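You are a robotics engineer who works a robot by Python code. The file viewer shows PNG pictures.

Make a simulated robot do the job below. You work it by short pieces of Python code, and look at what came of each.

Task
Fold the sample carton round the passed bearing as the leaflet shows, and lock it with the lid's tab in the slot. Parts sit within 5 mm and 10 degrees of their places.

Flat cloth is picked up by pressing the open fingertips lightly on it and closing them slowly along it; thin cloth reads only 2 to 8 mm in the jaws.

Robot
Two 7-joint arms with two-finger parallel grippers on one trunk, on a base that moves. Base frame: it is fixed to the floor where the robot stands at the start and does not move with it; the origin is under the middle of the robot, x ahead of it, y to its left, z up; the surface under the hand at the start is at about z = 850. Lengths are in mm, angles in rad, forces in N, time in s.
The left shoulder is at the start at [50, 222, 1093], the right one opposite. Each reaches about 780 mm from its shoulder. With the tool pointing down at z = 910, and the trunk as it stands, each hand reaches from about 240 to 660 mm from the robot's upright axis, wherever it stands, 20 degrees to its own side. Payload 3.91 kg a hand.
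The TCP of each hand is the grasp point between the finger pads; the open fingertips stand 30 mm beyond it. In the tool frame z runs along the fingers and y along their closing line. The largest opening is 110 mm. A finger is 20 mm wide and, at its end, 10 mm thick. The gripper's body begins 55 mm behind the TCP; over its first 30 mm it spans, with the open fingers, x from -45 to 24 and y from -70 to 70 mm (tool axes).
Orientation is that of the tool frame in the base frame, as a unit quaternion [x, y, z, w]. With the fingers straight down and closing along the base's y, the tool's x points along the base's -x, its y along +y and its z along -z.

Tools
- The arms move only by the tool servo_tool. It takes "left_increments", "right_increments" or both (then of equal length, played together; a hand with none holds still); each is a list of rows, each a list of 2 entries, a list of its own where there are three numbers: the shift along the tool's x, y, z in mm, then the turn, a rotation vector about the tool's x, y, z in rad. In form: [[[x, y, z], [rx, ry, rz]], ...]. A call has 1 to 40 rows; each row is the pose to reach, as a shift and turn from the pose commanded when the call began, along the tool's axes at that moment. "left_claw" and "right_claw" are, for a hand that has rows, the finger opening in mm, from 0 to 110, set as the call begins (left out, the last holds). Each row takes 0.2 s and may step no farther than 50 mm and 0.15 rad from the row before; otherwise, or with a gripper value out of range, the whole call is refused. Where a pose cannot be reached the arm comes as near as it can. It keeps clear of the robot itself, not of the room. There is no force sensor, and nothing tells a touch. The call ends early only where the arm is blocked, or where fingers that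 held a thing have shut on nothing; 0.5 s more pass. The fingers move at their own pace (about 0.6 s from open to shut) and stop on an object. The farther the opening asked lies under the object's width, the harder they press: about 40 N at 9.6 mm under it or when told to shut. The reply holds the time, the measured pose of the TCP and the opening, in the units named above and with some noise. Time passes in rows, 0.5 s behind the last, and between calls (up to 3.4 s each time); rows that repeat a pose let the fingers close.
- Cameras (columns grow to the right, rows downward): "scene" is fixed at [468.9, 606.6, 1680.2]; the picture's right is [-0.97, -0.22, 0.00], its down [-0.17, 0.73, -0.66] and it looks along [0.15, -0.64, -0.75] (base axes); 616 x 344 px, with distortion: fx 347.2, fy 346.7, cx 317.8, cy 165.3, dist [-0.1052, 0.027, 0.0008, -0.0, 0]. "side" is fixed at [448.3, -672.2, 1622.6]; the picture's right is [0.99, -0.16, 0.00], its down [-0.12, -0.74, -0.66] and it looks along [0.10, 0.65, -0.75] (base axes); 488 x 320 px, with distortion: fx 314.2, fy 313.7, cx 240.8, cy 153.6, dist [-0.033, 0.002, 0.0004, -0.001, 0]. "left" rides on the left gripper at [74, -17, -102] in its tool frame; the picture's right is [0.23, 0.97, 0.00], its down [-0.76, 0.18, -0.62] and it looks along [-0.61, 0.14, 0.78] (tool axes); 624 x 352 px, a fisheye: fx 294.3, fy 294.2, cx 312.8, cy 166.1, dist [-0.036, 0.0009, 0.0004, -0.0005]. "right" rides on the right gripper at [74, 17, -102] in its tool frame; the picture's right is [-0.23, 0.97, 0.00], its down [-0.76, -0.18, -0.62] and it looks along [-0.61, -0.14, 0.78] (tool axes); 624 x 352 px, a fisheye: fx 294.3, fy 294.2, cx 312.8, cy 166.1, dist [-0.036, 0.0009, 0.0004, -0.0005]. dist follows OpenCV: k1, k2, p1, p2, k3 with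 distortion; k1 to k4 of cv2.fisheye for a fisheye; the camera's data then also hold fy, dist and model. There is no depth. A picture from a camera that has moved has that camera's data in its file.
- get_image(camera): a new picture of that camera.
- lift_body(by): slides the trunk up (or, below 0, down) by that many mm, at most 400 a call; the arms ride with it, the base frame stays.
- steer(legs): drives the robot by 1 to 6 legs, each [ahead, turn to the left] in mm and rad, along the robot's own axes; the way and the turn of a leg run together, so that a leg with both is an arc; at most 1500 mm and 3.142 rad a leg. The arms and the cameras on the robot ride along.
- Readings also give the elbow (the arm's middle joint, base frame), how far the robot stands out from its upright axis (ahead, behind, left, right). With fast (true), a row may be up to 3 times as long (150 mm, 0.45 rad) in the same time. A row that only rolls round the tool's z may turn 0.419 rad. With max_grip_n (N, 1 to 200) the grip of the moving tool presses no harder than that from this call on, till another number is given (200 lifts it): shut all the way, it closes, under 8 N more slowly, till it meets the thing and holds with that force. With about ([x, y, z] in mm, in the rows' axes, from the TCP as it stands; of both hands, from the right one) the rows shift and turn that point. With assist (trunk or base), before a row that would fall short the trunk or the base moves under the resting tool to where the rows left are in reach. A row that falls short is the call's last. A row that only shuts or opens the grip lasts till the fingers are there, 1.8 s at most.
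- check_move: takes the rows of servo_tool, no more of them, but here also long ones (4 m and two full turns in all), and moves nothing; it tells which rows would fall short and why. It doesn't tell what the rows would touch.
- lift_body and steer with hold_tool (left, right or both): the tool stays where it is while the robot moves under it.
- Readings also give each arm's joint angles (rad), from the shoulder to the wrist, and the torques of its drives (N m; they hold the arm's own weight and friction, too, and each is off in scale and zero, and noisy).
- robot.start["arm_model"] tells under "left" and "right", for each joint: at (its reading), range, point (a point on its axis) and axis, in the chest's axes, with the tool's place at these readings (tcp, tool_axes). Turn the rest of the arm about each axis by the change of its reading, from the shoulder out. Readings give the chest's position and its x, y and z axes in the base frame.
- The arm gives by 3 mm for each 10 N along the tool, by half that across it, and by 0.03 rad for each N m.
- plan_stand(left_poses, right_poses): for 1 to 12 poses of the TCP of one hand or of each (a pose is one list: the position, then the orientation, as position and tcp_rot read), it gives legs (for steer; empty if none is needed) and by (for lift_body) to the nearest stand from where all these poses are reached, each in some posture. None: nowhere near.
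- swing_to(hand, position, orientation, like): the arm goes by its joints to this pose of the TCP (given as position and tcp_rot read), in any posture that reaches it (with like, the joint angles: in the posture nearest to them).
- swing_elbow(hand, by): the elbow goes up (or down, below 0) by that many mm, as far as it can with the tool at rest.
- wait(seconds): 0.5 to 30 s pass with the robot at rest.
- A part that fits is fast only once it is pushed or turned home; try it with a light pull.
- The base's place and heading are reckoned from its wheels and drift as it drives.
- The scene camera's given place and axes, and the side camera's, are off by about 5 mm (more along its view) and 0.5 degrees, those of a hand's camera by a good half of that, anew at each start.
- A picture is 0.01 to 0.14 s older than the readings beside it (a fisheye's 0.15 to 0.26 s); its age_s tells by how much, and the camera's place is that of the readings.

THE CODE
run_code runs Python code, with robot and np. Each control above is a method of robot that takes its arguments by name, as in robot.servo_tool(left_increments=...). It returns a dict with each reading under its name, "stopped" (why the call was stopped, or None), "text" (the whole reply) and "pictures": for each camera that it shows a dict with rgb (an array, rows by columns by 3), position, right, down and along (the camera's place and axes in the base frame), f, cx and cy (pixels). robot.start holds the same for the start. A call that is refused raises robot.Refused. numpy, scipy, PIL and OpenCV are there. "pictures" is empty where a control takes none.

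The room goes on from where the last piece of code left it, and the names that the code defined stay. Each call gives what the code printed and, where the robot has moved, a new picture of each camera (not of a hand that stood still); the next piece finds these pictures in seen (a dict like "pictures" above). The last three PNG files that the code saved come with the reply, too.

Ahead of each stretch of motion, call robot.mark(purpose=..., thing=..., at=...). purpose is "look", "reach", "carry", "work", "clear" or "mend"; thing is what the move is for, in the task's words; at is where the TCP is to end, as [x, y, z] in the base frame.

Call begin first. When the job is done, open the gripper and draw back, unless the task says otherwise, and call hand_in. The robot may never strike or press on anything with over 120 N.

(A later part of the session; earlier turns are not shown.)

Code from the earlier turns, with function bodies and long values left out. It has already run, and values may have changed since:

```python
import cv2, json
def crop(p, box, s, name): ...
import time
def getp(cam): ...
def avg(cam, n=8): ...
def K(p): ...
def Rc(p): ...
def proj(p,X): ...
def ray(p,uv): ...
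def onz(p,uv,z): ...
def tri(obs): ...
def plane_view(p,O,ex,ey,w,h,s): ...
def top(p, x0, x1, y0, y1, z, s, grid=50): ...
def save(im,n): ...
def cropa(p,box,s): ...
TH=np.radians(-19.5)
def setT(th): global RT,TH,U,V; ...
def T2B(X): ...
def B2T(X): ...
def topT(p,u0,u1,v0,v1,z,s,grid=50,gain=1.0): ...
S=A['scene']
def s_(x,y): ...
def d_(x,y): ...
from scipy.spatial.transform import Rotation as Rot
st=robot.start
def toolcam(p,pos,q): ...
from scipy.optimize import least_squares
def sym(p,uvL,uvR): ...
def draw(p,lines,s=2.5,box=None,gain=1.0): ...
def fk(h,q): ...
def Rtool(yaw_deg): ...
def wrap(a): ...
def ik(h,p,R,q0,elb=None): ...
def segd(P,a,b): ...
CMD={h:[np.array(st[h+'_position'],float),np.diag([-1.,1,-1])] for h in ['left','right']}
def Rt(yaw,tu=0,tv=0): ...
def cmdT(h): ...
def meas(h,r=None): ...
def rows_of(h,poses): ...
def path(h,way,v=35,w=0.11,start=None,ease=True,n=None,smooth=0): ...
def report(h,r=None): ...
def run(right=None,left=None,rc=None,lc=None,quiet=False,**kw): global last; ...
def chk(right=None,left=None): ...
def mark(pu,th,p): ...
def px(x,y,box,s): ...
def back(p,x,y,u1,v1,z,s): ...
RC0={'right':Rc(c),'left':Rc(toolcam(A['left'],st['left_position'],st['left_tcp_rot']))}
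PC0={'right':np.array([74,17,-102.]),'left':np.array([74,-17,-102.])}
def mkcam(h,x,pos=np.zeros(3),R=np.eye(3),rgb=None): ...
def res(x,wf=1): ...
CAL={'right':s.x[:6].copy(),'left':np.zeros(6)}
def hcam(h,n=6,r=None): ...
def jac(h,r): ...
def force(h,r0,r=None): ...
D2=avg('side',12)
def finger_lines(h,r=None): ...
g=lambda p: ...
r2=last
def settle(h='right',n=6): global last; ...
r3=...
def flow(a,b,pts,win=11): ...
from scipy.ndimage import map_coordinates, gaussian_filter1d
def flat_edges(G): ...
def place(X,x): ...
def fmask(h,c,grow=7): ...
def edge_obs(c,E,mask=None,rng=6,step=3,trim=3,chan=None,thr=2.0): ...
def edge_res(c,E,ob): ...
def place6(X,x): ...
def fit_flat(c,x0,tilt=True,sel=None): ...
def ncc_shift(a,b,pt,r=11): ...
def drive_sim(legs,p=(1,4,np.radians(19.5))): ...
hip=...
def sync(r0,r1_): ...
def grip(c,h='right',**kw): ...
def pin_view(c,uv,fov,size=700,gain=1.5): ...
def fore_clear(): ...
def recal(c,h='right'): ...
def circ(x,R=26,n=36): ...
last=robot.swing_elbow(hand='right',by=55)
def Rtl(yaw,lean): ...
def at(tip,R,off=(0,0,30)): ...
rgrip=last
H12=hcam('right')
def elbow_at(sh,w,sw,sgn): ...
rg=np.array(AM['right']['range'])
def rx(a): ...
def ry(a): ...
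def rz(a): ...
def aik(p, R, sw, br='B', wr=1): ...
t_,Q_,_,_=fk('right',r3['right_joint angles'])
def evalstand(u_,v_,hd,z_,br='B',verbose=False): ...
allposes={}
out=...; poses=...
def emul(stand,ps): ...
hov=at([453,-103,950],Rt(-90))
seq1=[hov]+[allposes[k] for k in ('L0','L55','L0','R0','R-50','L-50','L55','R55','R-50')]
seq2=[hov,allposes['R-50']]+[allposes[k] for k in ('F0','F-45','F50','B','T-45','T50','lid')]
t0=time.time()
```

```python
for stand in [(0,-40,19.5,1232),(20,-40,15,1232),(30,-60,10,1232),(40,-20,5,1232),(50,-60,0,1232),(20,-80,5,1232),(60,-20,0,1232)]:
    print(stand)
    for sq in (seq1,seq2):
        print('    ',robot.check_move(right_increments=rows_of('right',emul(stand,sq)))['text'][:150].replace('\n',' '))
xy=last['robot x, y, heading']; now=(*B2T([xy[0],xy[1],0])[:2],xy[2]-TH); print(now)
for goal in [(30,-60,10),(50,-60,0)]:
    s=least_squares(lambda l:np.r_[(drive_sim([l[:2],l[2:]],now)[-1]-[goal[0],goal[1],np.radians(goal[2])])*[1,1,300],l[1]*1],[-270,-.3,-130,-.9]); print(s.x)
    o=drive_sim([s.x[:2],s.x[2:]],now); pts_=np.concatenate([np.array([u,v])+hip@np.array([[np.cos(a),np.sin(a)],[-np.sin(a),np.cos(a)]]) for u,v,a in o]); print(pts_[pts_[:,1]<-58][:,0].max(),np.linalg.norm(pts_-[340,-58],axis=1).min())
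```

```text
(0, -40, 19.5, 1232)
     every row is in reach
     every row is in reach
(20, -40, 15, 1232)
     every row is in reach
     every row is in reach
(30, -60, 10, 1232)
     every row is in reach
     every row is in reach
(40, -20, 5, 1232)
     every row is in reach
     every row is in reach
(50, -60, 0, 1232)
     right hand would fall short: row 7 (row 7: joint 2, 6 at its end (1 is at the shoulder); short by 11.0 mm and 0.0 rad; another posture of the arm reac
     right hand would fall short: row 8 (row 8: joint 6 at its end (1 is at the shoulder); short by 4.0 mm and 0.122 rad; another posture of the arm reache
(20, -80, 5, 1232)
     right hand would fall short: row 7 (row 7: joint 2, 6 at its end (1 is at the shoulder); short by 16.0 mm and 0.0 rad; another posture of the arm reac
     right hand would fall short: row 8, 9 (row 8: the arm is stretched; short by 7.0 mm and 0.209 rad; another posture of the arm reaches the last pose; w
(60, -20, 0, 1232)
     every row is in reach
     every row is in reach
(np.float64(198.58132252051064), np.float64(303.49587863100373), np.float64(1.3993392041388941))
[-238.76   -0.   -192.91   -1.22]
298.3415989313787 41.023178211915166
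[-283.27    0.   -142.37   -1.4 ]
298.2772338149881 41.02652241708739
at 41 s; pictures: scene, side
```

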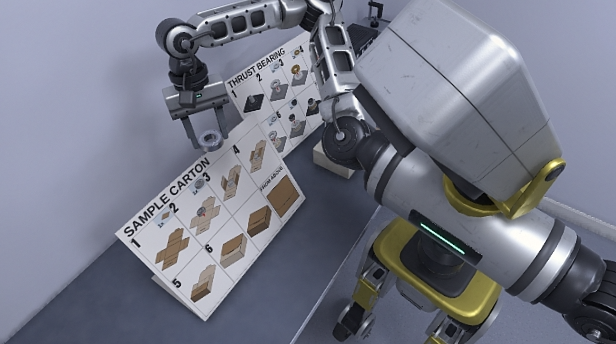

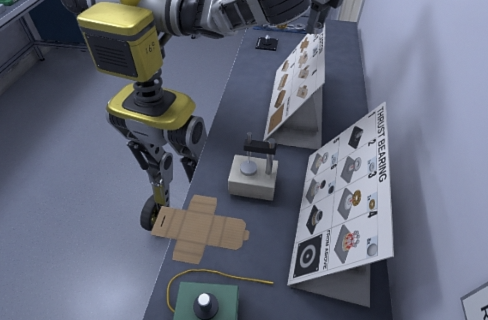

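```python
goal=(30,-30,10)
s=least_squares(lambda l:np.r_[(drive_sim([l[:2],l[2:]],now)[-1]-[goal[0],goal[1],np.radians(goal[2])])*[1,1,300],l[1]+.22],[-270,-.3,-130,-.9]); print(s.x)
r0_=last; last=robot.steer(legs=[s.x[:2].tolist(),s.x[2:].tolist()]); sync(r0_,last); report('right')
assert not last['stopped']
Rp=Rtl(-90,10)
pa=path('right',[at([440,-130,1010],Rp),at([453.5,-103,900],Rp)],v=38,smooth=2)
if chk(pa):
    run(pa); H14=settle(); report('right')
    save(topT(H14,330,620,-220,-30,851.4,4,20,1.4),'a.png')
```

```text
[-269.07   -0.22 -125.81   -1.  ]
right t 45.4 pos [ 303.78 -469.   1206.  ] err [-1.    0.43  0.82] rot err deg [-0.25 -0.02  0.13] open 51.3 stopped None
   q [0.866, 2.356, -0.764, 1.976, -0.866, 1.571, -1.391] tau [0.36, 7.06, 5.42, -3.78, 0.26, -0.01, -0.02] elbow [  10.11 -480.91 1370.1 ] chest [20.6, -37.3, 1232.0]
check: every row is in reach
right t 49.4 pos [ 452.14 -109.66  929.1 ] err [-1.36 -1.45 -0.44] rot err deg [-0.39  0.09 -0.02] open 51.3 stopped None
   q [0.843, 0.745, -1.068, 1.918, -2.0, 1.552, -0.4] tau [10.99, 2.41, 5.76, 2.35, 0.12, -0.23, 0.03] elbow [ 320.98 -395.65 1085.9 ] chest [20.5, -37.4, 1232.3]
right t 49.9 pos [ 452.09 -110.11  929.2 ] err [-1.41 -1.9  -0.34] rot err deg [-0.39  0.09 -0.02] open 51.3 stopped None
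   q [0.845, 0.745, -1.066, 1.916, -1.998, 1.553, -0.401] tau [11.83, 1.87, 5.96, 1.93, 0.15, -0.22, -0.01] elbow [ 324.29 -398.4  1089.2 ] chest [20.5, -37.4, 1232.3]
at 50 s; pictures: scene, right, left, side, a.png
```

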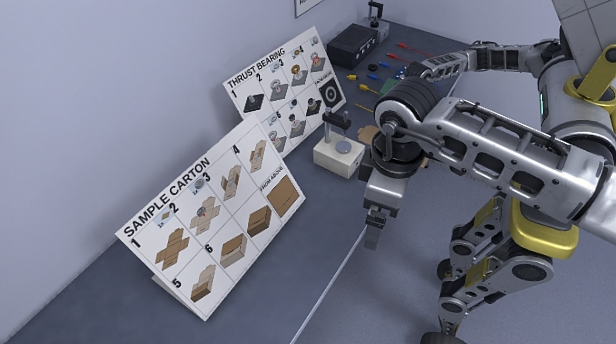

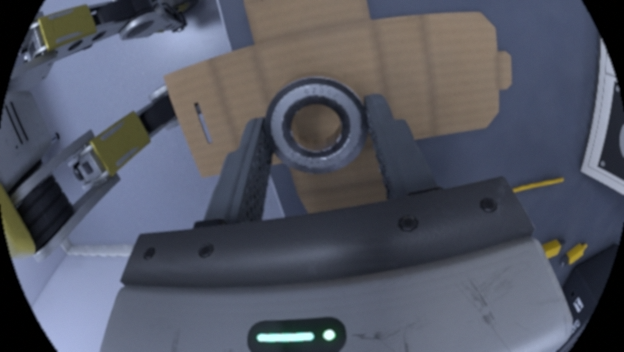

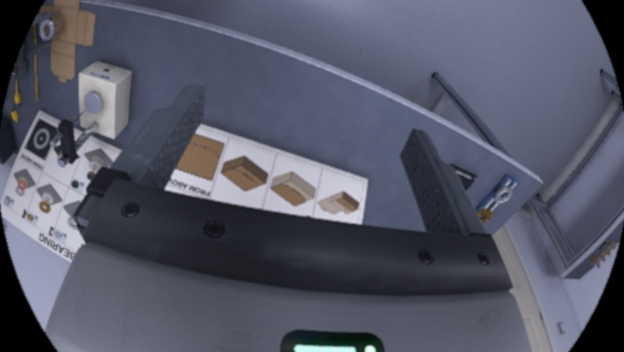

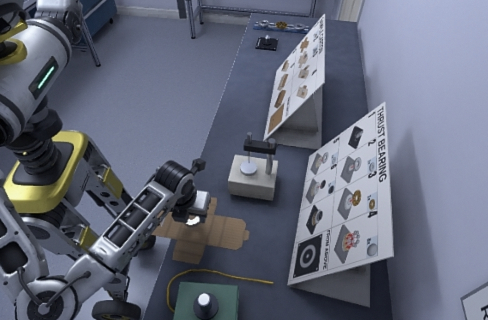

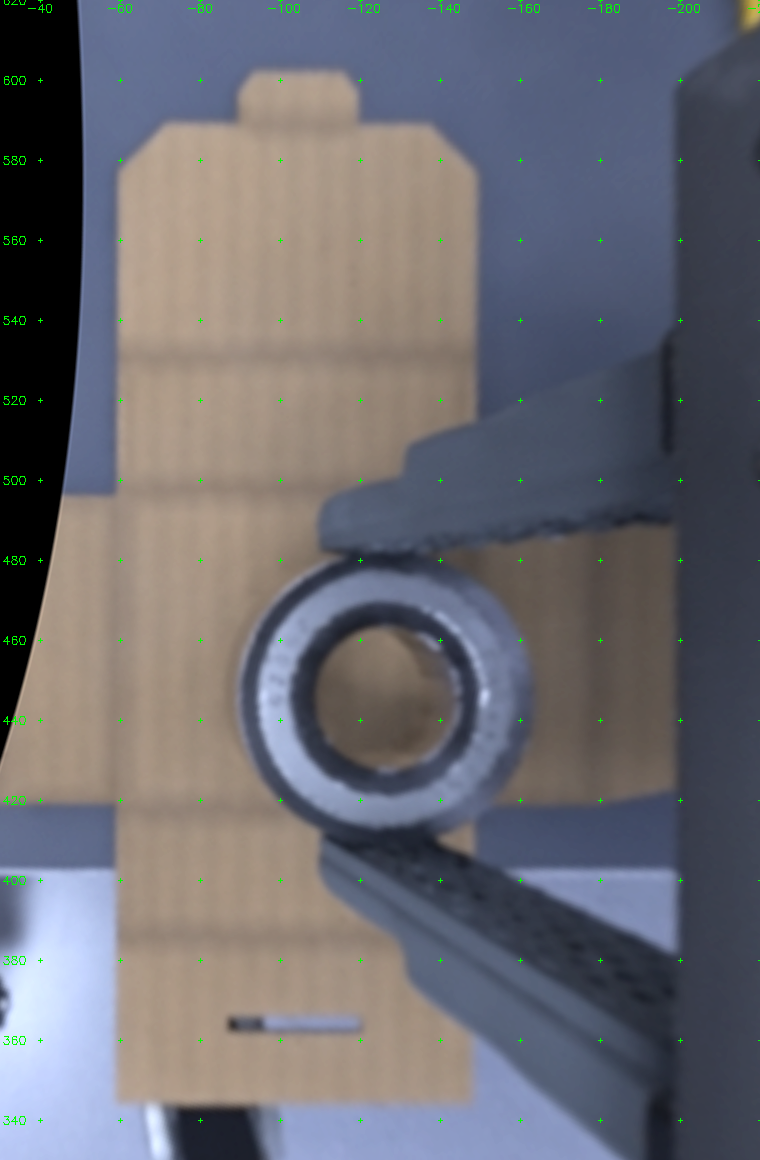

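```python
x14=fit_flat(H14,[457.5,-104,851.4,0]); x14b=fit_flat(H14,[457.5,-104,851.4,0],tilt=False)
p,R=meas('right'); tip=p+30*R[:,2]; print('tip',tip)
save(np.hstack([topT(H14,412,492,-145,-65,tip[2]+11.6,8,10,1.5),topT(H12,785,865,394,474,865,8,10,1.9)]),'a.png')
p,R=meas('right',rgrip); print(p+30*R[:,2])
```

```text
flat fit [ 457.53 -104.05  851.41   -0.13    0.13    0.02] cam height 193.12 rms 0.23 144
flat fit [ 457.51 -104.04  851.38   -0.12    0.      0.  ] cam height 193.16 rms 0.23 144
tip [ 452.04 -105.1   899.62]
[824.74 433.51 853.34]
at 50 s; pictures: a.png
```

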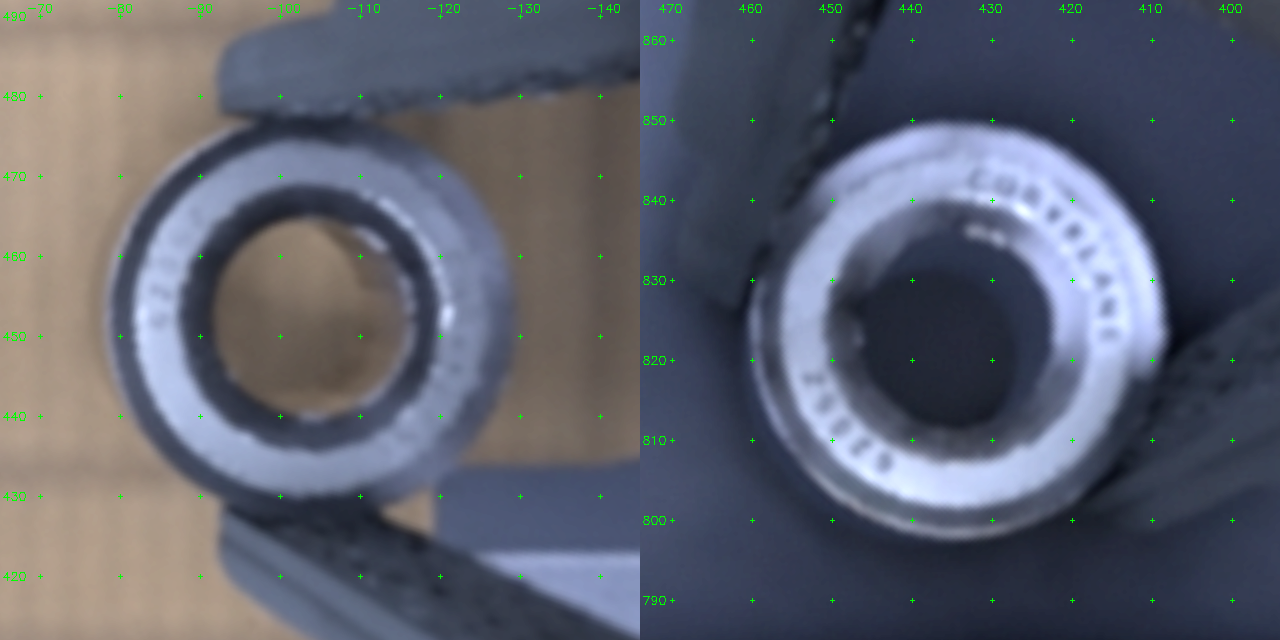

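```python
run(path('right',[at([458.6,-102.7,870],Rp),at([458.6,-102.7,855.4],Rp)],v=13))
Ha=settle(); xa=fit_flat(Ha,x14)
p,R=meas('right'); print('tip',p+30*R[:,2],last['chest axes'])
save(topT(Ha,412,502,-149,-59,xa[2]+15,8,10,1.5),'a.png')
```

```text
right t 51.4 pos [ 458.18 -108.16  883.3 ] err [-0.42 -0.25 -1.64] rot err deg [-0.45 -0.   -0.03] open 51.3 stopped None
   q [0.787, 0.719, -1.11, 1.824, -2.068, 1.456, -0.454] tau [10.69, 1.98, 5.48, 2.18, 0.22, -0.28, -0.05] elbow [ 316.61 -392.   1072.8 ] chest [20.5, -37.4, 1232.3]
flat fit [ 458.58 -103.39  849.06   -0.19    0.22   -0.07] cam height 149.44 rms 0.21 141
tip [ 458.19 -103.18  853.62] [[0.9841, -0.1774, 0.0], [0.1774, 0.9841, 0.0], [0.0, 0.0, 1.0]]
at 52 s; pictures: scene, right, side, a.png
```

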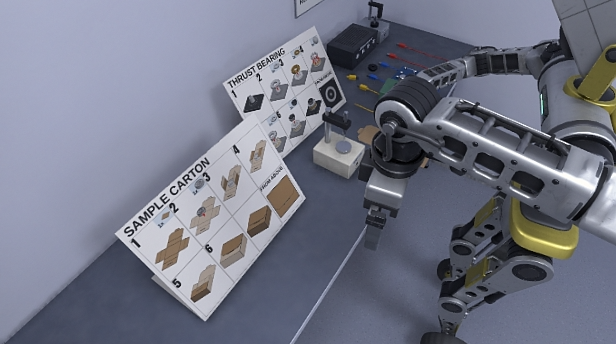

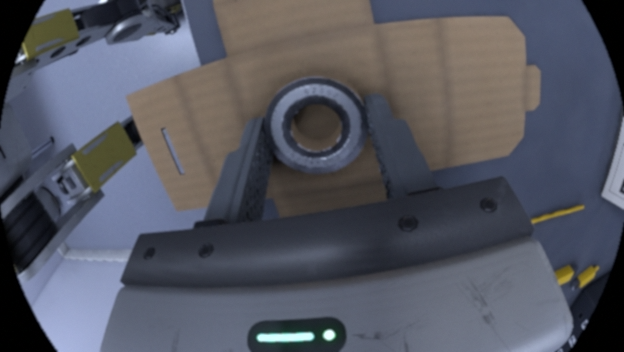

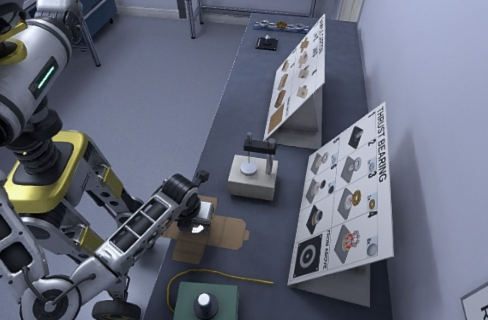

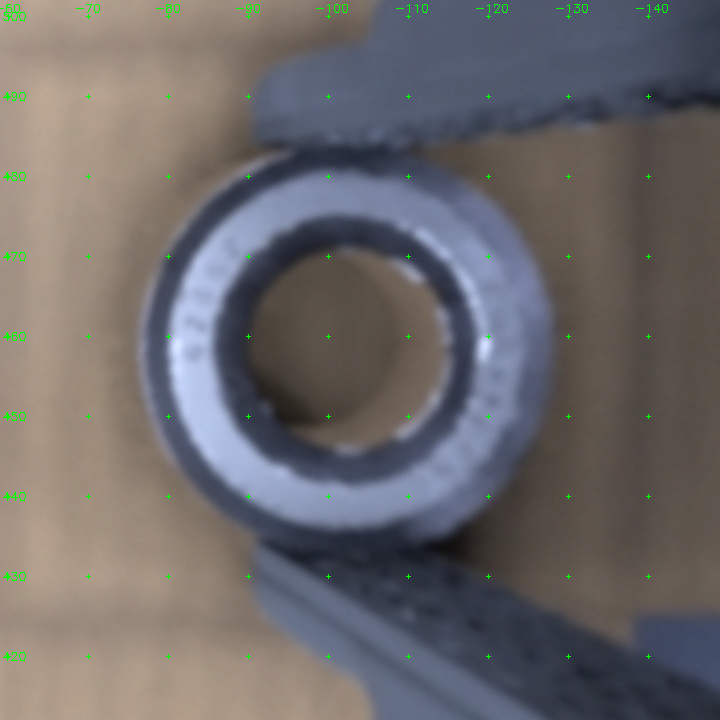

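```python
def hcam(h,n=6,r=None):
    r=r or last
    p=avg(h,n); Rm=Rot.from_quat(r[h+'_tcp_rot']).as_matrix()
    c=mkcam(h,CAL[h],CMD[h][0]+30*(CMD[h][1]-Rm)[:,2],Rm,p['rgb']); c['raw']=p; c['r']=r; c['cmd']=cmdT(h)
    return c
mark('clear','passed bearing',[458.6,-108,884])
run([at([458.6,-102.9,854.7],Rp)],rc=64,quiet=True)
R0=Rt(-90.15)
mark('reach','left side wall of the sample carton',[459,-43.5,879])
run(path('right',[at([459,-92,860],Rtl(-90,8)),at([459,-46,860],R0),at([459,-43.5,852.5],R0)],v=18,smooth=1),rc=90)
Hb=settle(); report('right'); print(last['chest axes']); xb=fit_flat(Hb,[459,-102.6,851.2,-.15])
save(topT(Hb,390,530,-170,10,xb[2],6,10,1.5),'a.png')
```

```text
right t 54.0 pos [458.44 -43.89 881.9 ] err [-0.56 -0.39 -0.6 ] rot err deg [-0.25  0.04  0.11] open 90.0 stopped None
   q [0.899, 0.438, -1.227, 1.653, -2.169, 1.635, -0.318] tau [11.67, -0.18, 5.24, 2.16, 0.02, -0.07, -0.07] elbow [ 352.67 -311.97 1065.1 ] chest [20.5, -37.4, 1232.3]
right t 54.5 pos [458.22 -43.86 881.9 ] err [-0.78 -0.36 -0.6 ] rot err deg [-0.25  0.04  0.11] open 90.0 stopped None
   q [0.897, 0.438, -1.227, 1.655, -2.169, 1.635, -0.318] tau [11.94, 0.48, 5.24, 2.42, 0.08, -0.02, -0.02] elbow [ 352.67 -311.97 1065.1 ] chest [20.5, -37.4, 1232.3]
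[[0.9841, -0.1774, 0.0], [0.1774, 0.9841, 0.0], [0.0, 0.0, 1.0]]
flat fit [ 458.87 -102.71  851.47   -0.26    0.09    0.1 ] cam height 134.99 rms 0.13 56
at 55 s; pictures: scene, right, side, a.png
```

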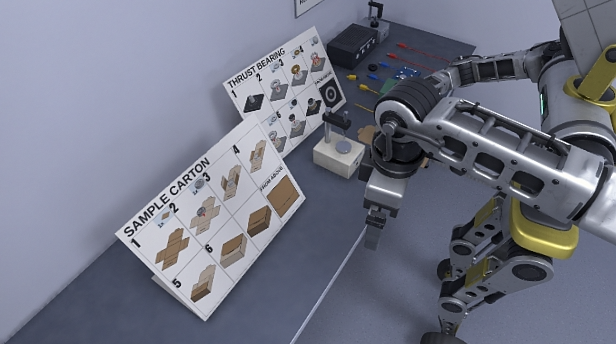

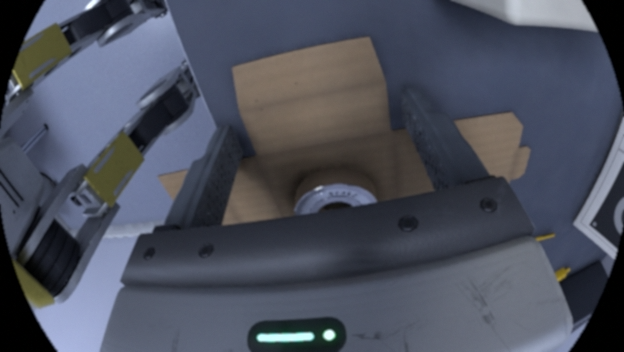

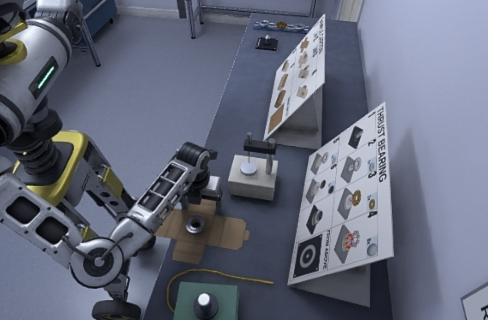

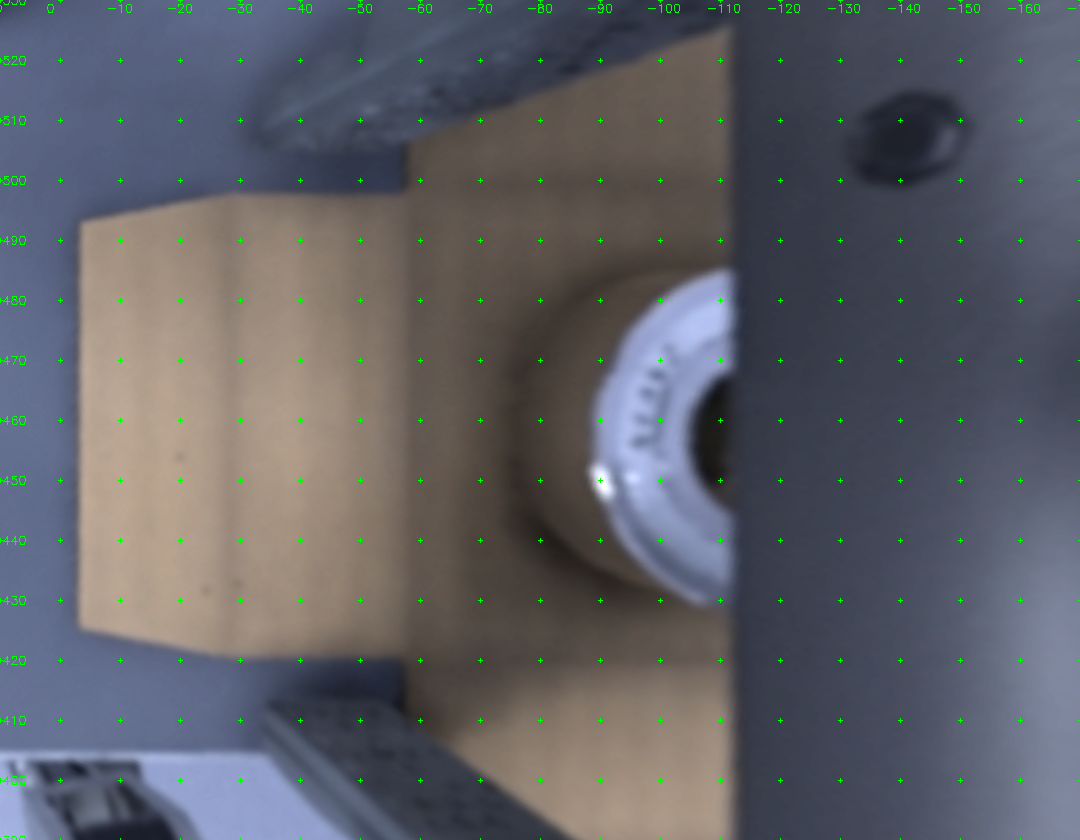

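```python
def rot_about(pose,pt,axis,deg):
    M=Rot.from_rotvec(np.array(axis,float)*np.radians(deg)).as_matrix(); return (np.array(pt,float)+M@(pose[0]-pt),M@pose[1])
def eased(total,step):
    N=max(int(np.ceil(abs(total)/step+1.2)),2); wt=np.ones(N); wt[0]=.5; wt[-1]=.4
    return np.cumsum(wt)/wt.sum()*total
R0=Rt(-90.35,.25)
run([at([459,-43.5,850.2],R0)],quiet=True)
grip(60,max_grip_n=12); print(last['chest axes'])
assert 75<last['right_opening']<78.5
g0=at([459,-43.5,851.1],R0); axu=rz(np.radians(-.3))@[1,0,0]
pa=[rot_about(g0,[459,-58.2,852.4],axu,a) for a in eased(50,6)]
if chk(pa):
    mark('work','left side wall of the sample carton',pa[-1][0])
    run(pa); Hc=settle(); report('right')
    crop(Hc,(140,0,500,230),4,'a.png'); Dc=avg('side',6); crop(Dc,(140,170,270,270),9,'b.png')
```

```text
right t 56.3 pos [457.92 -44.5  879.4 ] err [-1.08 -0.86 -0.8 ] rot err deg [-0.25  0.   -0.1 ] open 76.5 stopped None
   q [0.895, 0.438, -1.227, 1.651, -2.171, 1.63, -0.316] tau [11.25, 0.26, 4.56, 1.64, 0.08, -0.07, 0.0] elbow [ 349.57 -311.9  1063.  ] chest [20.3, -37.3, 1232.3]
[[0.9841, -0.1774, 0.0002], [0.1774, 0.9841, 0.0], [-0.0002, 0.0, 1.0]]
check: every row is in reach
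right t 58.8 pos [458.24 -71.75 881.5 ] err [-0.62 -0.93 -0.51] rot err deg [-0.14 -0.04  0.23] open 76.4 stopped None
   q [0.468, 0.796, -0.86, 1.719, -1.564, 0.881, -1.018] tau [10.23, 4.36, 5.58, 2.9, 0.54, -0.36, -0.07] elbow [ 259.48 -423.9  1042.3 ] chest [20.5, -37.3, 1232.3]
right t 59.3 pos [458.43 -72.   881.5 ] err [-0.43 -1.18 -0.51] rot err deg [-0.38 -0.13  0.12] open 76.4 stopped None
   q [0.468, 0.796, -0.862, 1.719, -1.566, 0.883, -1.016] tau [10.16, 4.13, 5.4, 3.06, 0.47, -0.42, -0.04] elbow [ 259.48 -423.9  1042.3 ] chest [20.5, -37.3, 1232.3]
at 59 s; pictures: scene, right, side, a.png, b.png
```

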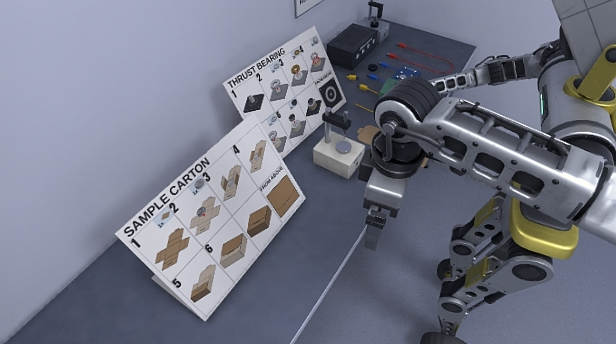

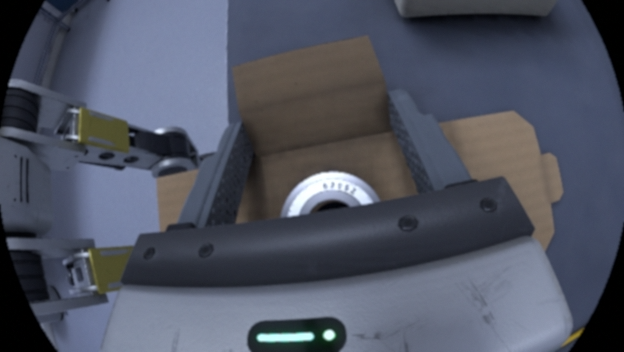

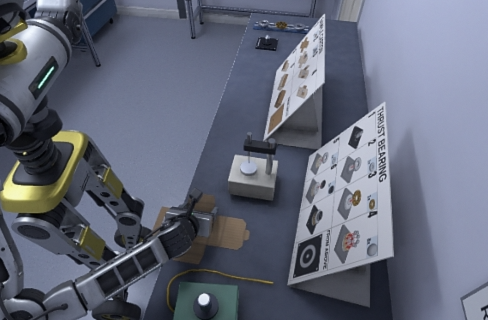

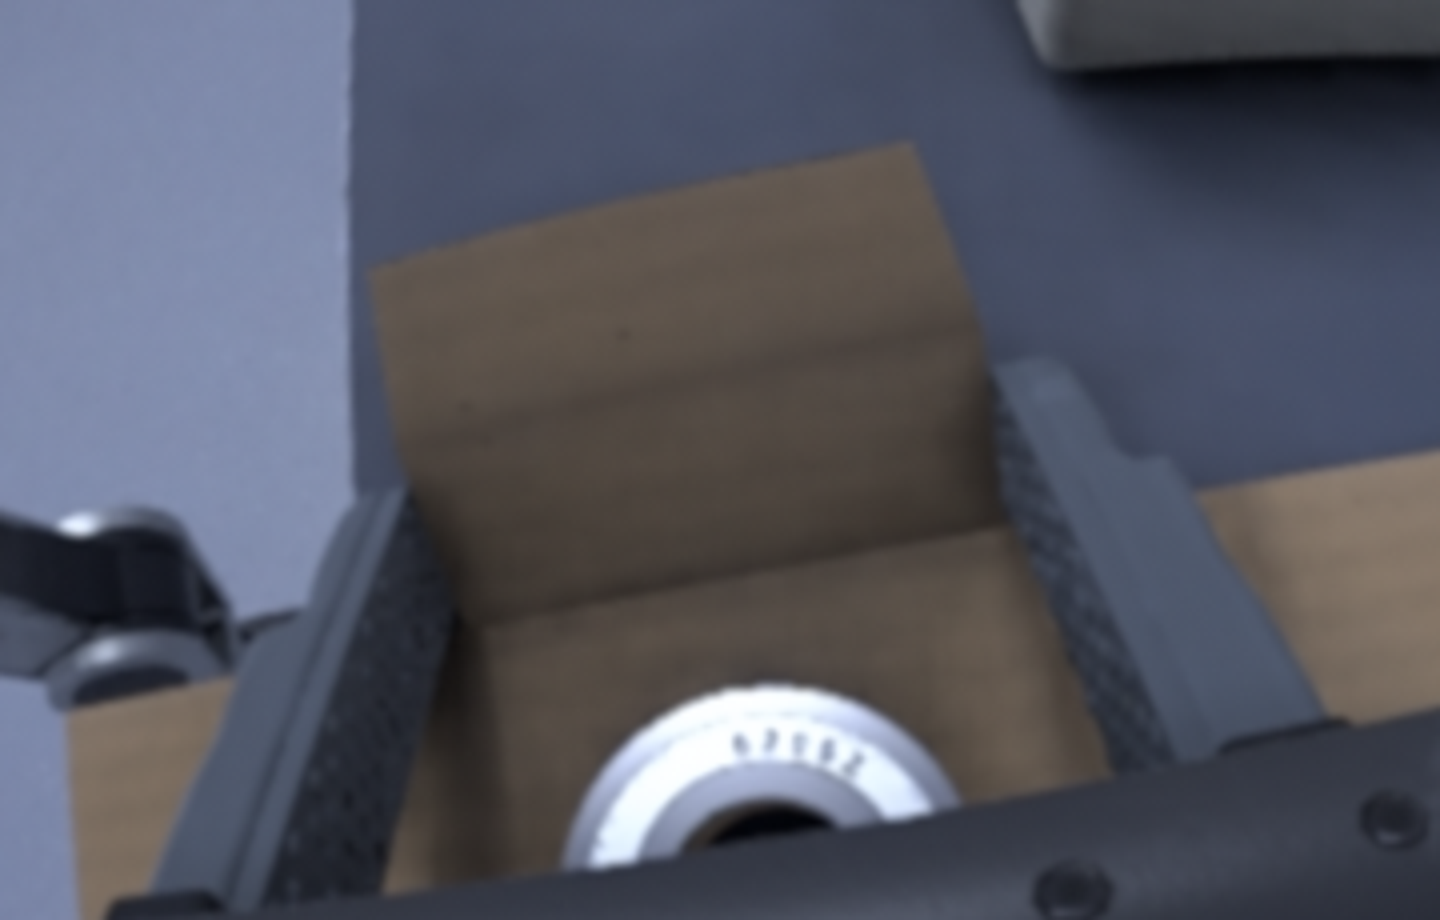

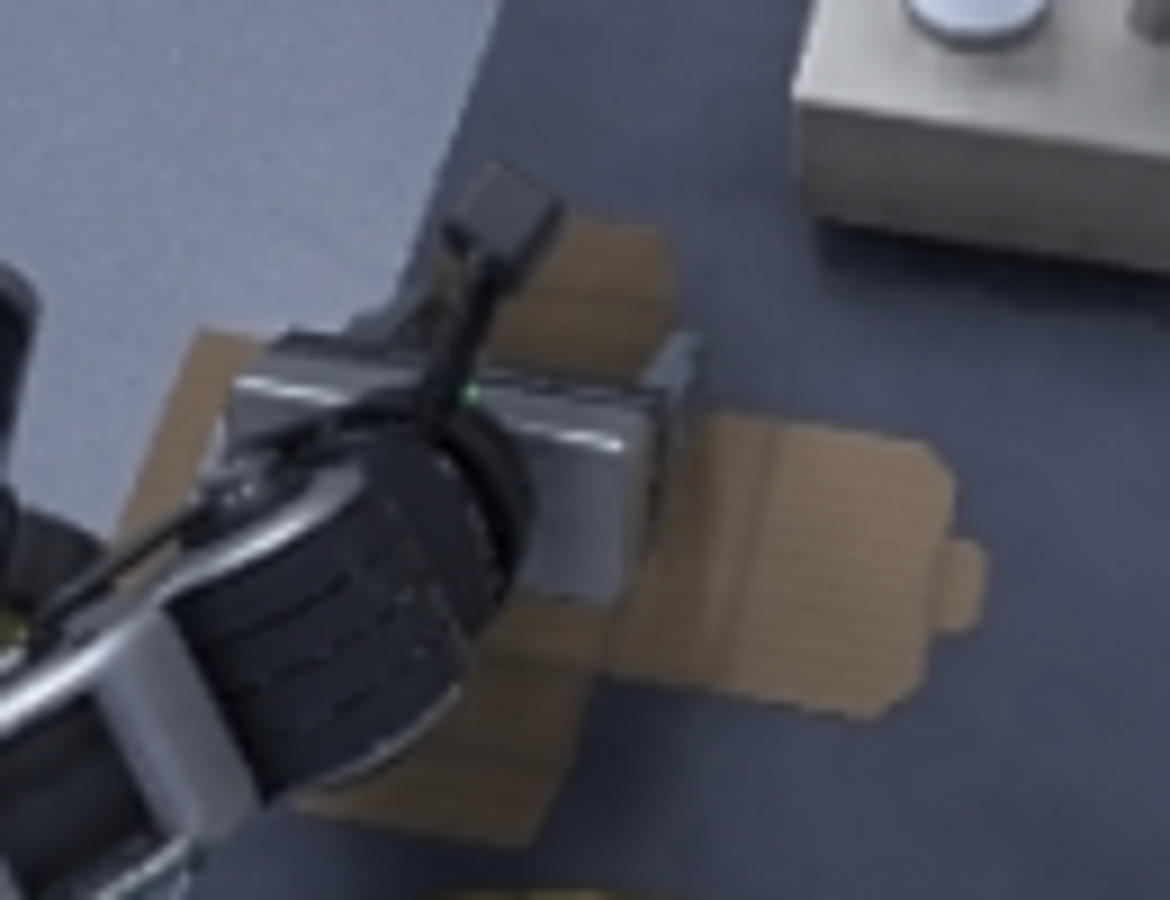

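```python
M_=dict(b=44.6,a=40.4,sw=38.3,hs=29.7,fs=25.,ft=34.,W=44.7,hf=31.9,ff=41.0,hb=32.8,ll=58.2,tl=13.1,tw=14.9,t=1.4,s0=18.9,s1=23.3,sl=16.8)
AN=['Lw','Lf','Rw','Rf','Fw','Ff','Bw','Ld','Tb']
CS=dict(u=458.9,v=-102.7,z=851.5,yaw=-.3,tu=0.,tv=0.,**{k:0. for k in AN})
def frames(cs,m=None):
    m=m or M_
    B=rz(np.radians(cs['yaw']))@rx(np.radians(cs['tu']))@ry(np.radians(cs['tv'])); o=np.array([cs['u'],cs['v'],cs['z']]); F={'base':(o,B)}
    for az,d0,chain in ((90,m['b'],[('Lw',m['hs']),('Lf',0)]),(-90,m['b'],[('Rw',m['hs']),('Rf',0)]),(180,m['a'],[('Fw',m['hf']),('Ff',0)]),(0,m['a'],[('Bw',m['hb']),('Ld',m['ll']),('Tb',0)])):
        R=B@rz(np.radians(az)); p=o+R[:,0]*d0
        for k,l in chain:
            R=R@ry(-np.radians(cs[k])); F[k]=(p,R); p=p+R[:,0]*l
    return F
def polys(m=None):
    m=m or M_
    def sy(L): return np.array(L+[(s,-w) for s,w in L[::-1]],float)
    W=m['W']
    return {'base':sy([(-m['a'],W),(m['a'],W)]),'Lw':sy([(0,m['sw']),(m['hs'],m['sw'])]),'Rw':sy([(0,m['sw']),(m['hs'],m['sw'])]),'Lf':sy([(0,m['sw']),(m['fs'],m['ft'])]),'Rf':sy([(0,m['sw']),(m['fs'],m['ft'])]),
     'Fw':sy([(0,W),(m['hf'],W)]),'Ff':sy([(0,W),(m['ff'],W)]),'Bw':sy([(0,W),(m['hb'],W)]),'Ld':sy([(0,W),(m['ll']-11.9,W),(m['ll'],W-11.9)]),'Tb':sy([(0,m['tw']),(m['tl']-5,m['tw']),(m['tl'],m['tw']-3.8)])}
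def w3(F,k,sw_,n=0): 
    sw_=np.asarray(sw_,float); return F[k][0]+sw_@F[k][1][:,:2].T+np.multiply.outer(n,F[k][1][:,2])
def hits(F,PL,o,X,skip=None):
    """nearest panel hit along rays o->X, as a fraction of the way"""
    d=X-o; best=np.full(len(X),np.inf)
    for k,(p,R) in F.items():
        if k==skip: continue
        t=((p-o)@R[:,2])/(d@R[:,2]+1e-12); q=(o+d*t[:,None]-p)@R[:,:2]; P=PL[k]; e=np.roll(P,-1,0)-P
        cr=e[:,0]*(q[:,None,1]-P[:,1])-e[:,1]*(q[:,None,0]-P[:,0]); ins=(cr<=0).all(1)&(t>0)
        best=np.where(ins,np.minimum(best,t),best)
    return best
def samples(c,cs,inner=False,m=None):
    m=m or M_; F=frames(cs,m); PL=polys(m); o=B2T(c['position']); out=[]
    for k,P in PL.items():
        ed=[(P[i],P[(i+1)%len(P)],False) for i in range(len(P))]
        if k=='Ff': ed+=[(np.array([m['s0'],m['sl']]),np.array([m['s0'],-m['sl']]),True),(np.array([m['s1'],-m['sl']]),np.array([m['s1'],m['sl']]),True)]
        for a,b,slot in ed:
            L=np.linalg.norm(b-a); e=(b-a)/L; on=np.array([-e[1],e[0]]); ds=np.arange(2.5,L-2.4,2.5)
            if not len(ds): continue
            S_=a+ds[:,None]*e; X=w3(F,k,S_); uv=proj(c,T2B(X)); tv=proj(c,T2B(w3(F,k,S_+e*.5)))-uv
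            nn=np.c_[-tv[:,1],tv[:,0]]/np.linalg.norm(tv,axis=1,keepdims=True); dn=((proj(c,T2B(w3(F,k,S_+on)))-uv)*nn).sum(1); nn*=np.sign(dn)[:,None]
            sg=np.sign(((proj(c,T2B(X+F[k][1][:,2]))-uv)*nn).sum(1))*m['t']/2
            X=w3(F,k,S_,sg); uv=proj(c,T2B(X)); dist=np.linalg.norm(X-o,axis=1)
            vis=hits(F,PL,o,X,k)>1-2.5/dist
            ho=hits(F,PL,o,o+B2T(ray(c,uv+nn*3.5))*dist[:,None],k if slot else None)
            for i in range(len(ds)):
                if vis[i] and (np.isinf(ho[i]) or (inner and ho[i]>1+7/dist[i])) and not (slot and abs(dn[i])<.8): out.append((k,S_[i],sg[i],uv[i],nn[i],np.isinf(ho[i])))
    return out
def observe(c,cs,rng,inner=False,m=None,only=None):
    f=c['rgb'].astype(float); I1=f[...,0]-.8*f[...,2]; I2=f.mean(2); mask=fmask(c.get('hand','right'),c,4) if 'r' in c else None; out=[]
    s=np.arange(-rng-2,rng+2.01,.25)
    for k,S_,sg,uv,n,sil in samples(c,cs,inner,m):
        if only and k not in only: continue
        if not(3<uv[0]<f.shape[1]-4 and 3<uv[1]<f.shape[0]-4) or (mask is not None and mask[int(uv[1]),int(uv[0])]): continue
        q=uv+s[:,None]*n
        gr=-gaussian_filter1d(map_coordinates(I1 if sil else I2,[q[:,1],q[:,0]],order=1,mode='nearest'),3,order=1)*4
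        if not sil: gr=np.abs(gr)
        j=8+np.argmax(gr[8:-8])
        if gr[j]<(3 if sil else 1.5) or j in (8,len(gr)-9): continue
        dk=.5*(gr[j-1]-gr[j+1])/(gr[j-1]-2*gr[j]+gr[j+1]); out.append((k,S_,sg,uv+n*(s[j]+.25*dk),n))
    return [np.array([o[j] for o in out]) for j in range(5)]
def ob_res(c,F,ob):
    if not len(ob[0]): return np.zeros(0)
    X=np.zeros((len(ob[0]),3))
    for k in set(ob[0]): i=ob[0]==k; X[i]=w3(F,k,ob[1][i],ob[2][i])
    return ((proj(c,T2B(X))-ob[3])*ob[4]).sum(1)
def fit(c,cs,free,rngs=(8,4,2,2),inner=False,pts=(),only=None,quiet=False,pw=.15):
    free=list(free); cs=dict(cs); x0=np.array([cs[k] for k in free]); x=x0.copy(); wv=np.array([pw*(.2 if k in AN else 1) for k in free])
    def pres(F): return np.concatenate([np.zeros(0)]+[proj(c,T2B(w3(F,k,s_)))-uv for k,s_,uv in pts])
    if len(pts):
        x=least_squares(lambda x:np.r_[pres(frames({**cs,**dict(zip(free,x))})),(x-x0)*[.01 if k in AN else 1 for k in free]],x).x; cs.update(zip(free,x))
    for rng in rngs:
        ob=observe(c,cs,rng,inner,only=only)
        def f(x):
            F=frames({**cs,**dict(zip(free,x))}); return np.r_[ob_res(c,F,ob),pres(F),(x-x0)*wv]
        s=least_squares(f,x,loss='cauchy',f_scale=max(.4,rng/5)); x=s.x; cs.update(zip(free,x))
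    if not quiet:
        sd=np.sqrt(np.diag(np.linalg.pinv(s.jac.T@s.jac)))*.5
        print(' '.join(f'{k}={cs[k]:.1f}({e:.1f})' for k,e in zip(free,sd)),'| n',len(ob[0]),'med',np.median(np.abs(s.fun)).round(2))
    return cs
def show(c,cs,name='a.png',box=(130,0,570,240),s=3.4,gain=1.5):
    F=frames(cs); PL=polys(); im=np.clip(cropa(c,box,s)*float(gain),0,255).astype(np.uint8); o=B2T(c['position'])
    items=list(PL.items())+[('Ff',np.array([[M_['s0'],M_['sl']],[M_['s1'],M_['sl']],[M_['s1'],-M_['sl']],[M_['s0'],-M_['sl']]]))]
    a=np.linspace(0,2*np.pi,40); XS=[(w3(F,'base',26*np.c_[np.cos(a),np.sin(a)],np.full(40,15.7)),None,(0,255,255))]
    for k,P in items:
        XS.append((w3(F,k,np.vstack([np.linspace(P[i],P[(i+1)%len(P)],int(np.linalg.norm(P[i]-P[(i+1)%len(P)])/2.5)+2) for i in range(len(P))])),k,(0,255,0)))
    for X,k,col in XS:
        X=X[hits(F,PL,o,X,k)>.985]
        if len(X):
            for uv in (proj(c,T2B(X))-box[:2]+.5)*s-.5: cv2.circle(im,(int(round(uv[0])),int(round(uv[1]))),1,col,-1)
    if name: save(im,name)
    return im
POSE=['u','v','z','yaw']
cs=fit(Hb,CS,POSE+['Lw','Lf'])
CS=fit(Hc,{**CS,'Lw':50},POSE+['Lw','Lf','tu'])
mark('reach','left side wall of the sample carton',[459,-30,885])
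grip(88,quiet=True); Hd=settle()
CS=fit(Hd,{**CS,'tu':0},POSE+['Lw','Lf']); show(Hd,CS);
```

```text
u=458.9(0.1) v=-102.7(0.1) z=851.3(0.1) yaw=-0.2(0.1) Lw=1.8(0.8) Lf=-5.9(2.7) | n 114 med 0.13
u=459.4(0.1) v=-101.4(0.1) z=852.5(0.2) yaw=0.0(0.0) Lw=47.1(2.2) Lf=6.8(4.2) tu=-0.4(0.4) | n 120 med 0.15
u=459.1(0.1) v=-101.5(0.1) z=852.5(0.2) yaw=-0.0(0.0) Lw=19.6(0.9) Lf=-2.1(2.0) | n 134 med 0.11
at 60 s; pictures: scene, right, side, a.png
```

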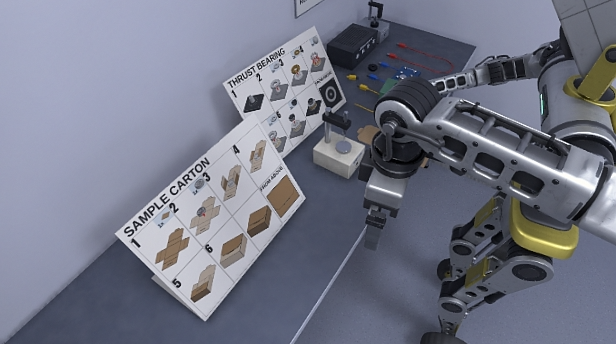

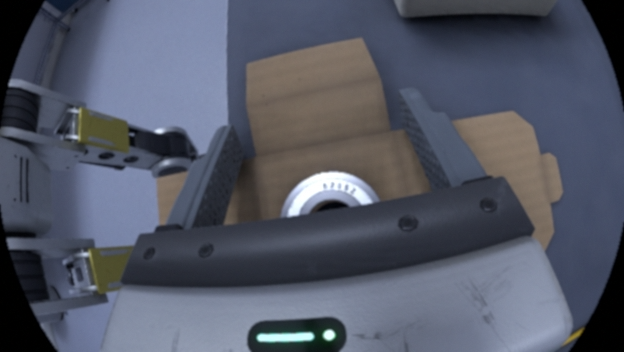

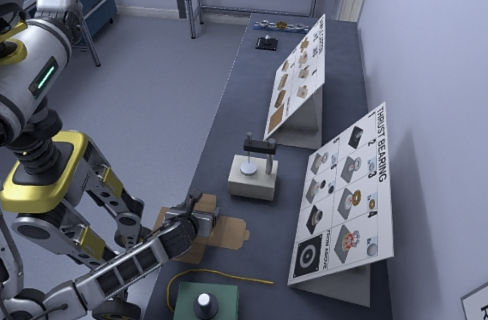

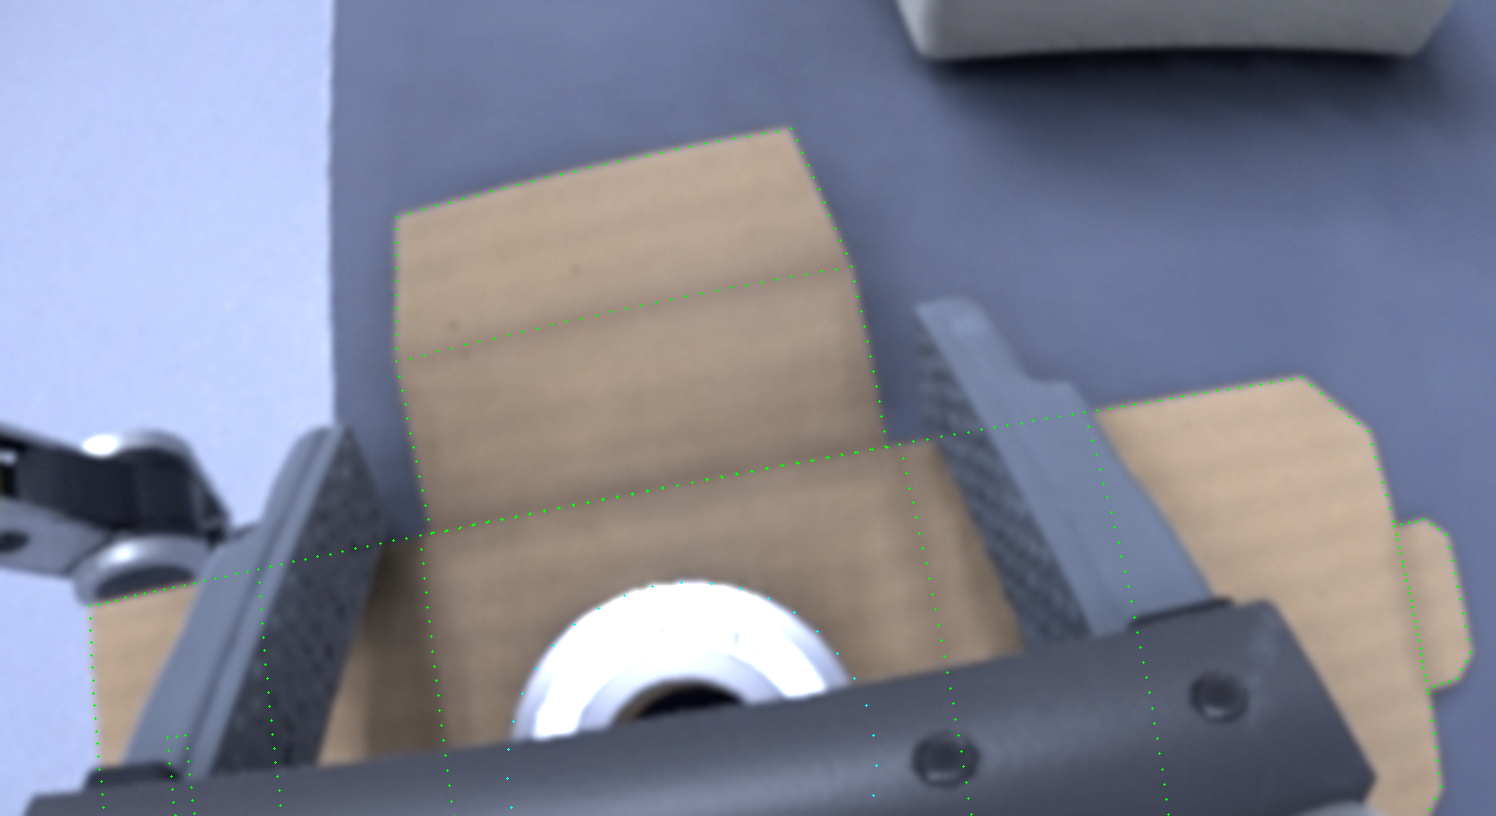

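```python
bx=(130,0)
print('white box foot',B2T(onz(Hd,[px(928,57,bx,3.4),px(1415,52,bx,3.4)],851.8)),'table edge',B2T(onz(Hd,[px(334,100,bx,3.4),px(334,350,bx,3.4)],851.8)))
H14c=dict(H14); c14=fit(H14,{**CS,'u':457.5,'v':-104,'z':851.2,'Lw':0,'Lf':0},POSE+['Fw','tu','tv'])
# hand bulk from the start pictures
def hand_boxes(p,R,o=110):
    B=[((-27,24),(-73,73),(-108,-55)),((-47,-25),(-20,20),(-122,-72)),((-34,34),(-34,34),(-140,-108))]
    out=[]
    for xr,yr,zr in B:
        for y in yr: out.append(p+np.array([[xr[0],y,zr[0]],[xr[1],y,zr[0]],[xr[1],y,zr[1]],[xr[0],y,zr[1]],[xr[0],y,zr[0]]])@R.T)
        for x in xr:
            for z in zr: out.append(p+np.array([[x,yr[0],z],[x,yr[1],z]])@R.T)
    C=RC0['right']
    for d in (-24,0): out.append(p+(PC0['right']+np.array([[-13,-13,d],[13,-13,d],[13,13,d],[-13,13,d],[-13,-13,d]])@C)@R.T)
    return [(L,(0,255,0)) for L in out]
L0=hand_boxes(np.array(st['right_position']),Rot.from_quat(st['right_tcp_rot']).as_matrix())+finger_lines('right',st)
L1=hand_boxes(np.array(r2['right_position']),Rot.from_quat(r2['right_tcp_rot']).as_matrix())+finger_lines('right',r2)
save(np.hstack([draw(S,L0,10,(410,0,490,85),1.5),draw(D2,L1,10,(200,180,270,265),1.3)]),'a.png')
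```

```text
white box foot [[526.67  20.87 851.8 ]
 [657.81  19.73 851.8 ]] table edge [[405.41  44.05 851.8 ]
 [404.52 -17.78 851.8 ]]
u=457.4(0.2) v=-103.8(0.1) z=851.3(0.4) yaw=-0.1(0.0) Fw=-0.2(0.6) tu=0.1(0.2) tv=-0.1(0.3) | n 204 med 0.12
at 60 s; pictures: a.png
```

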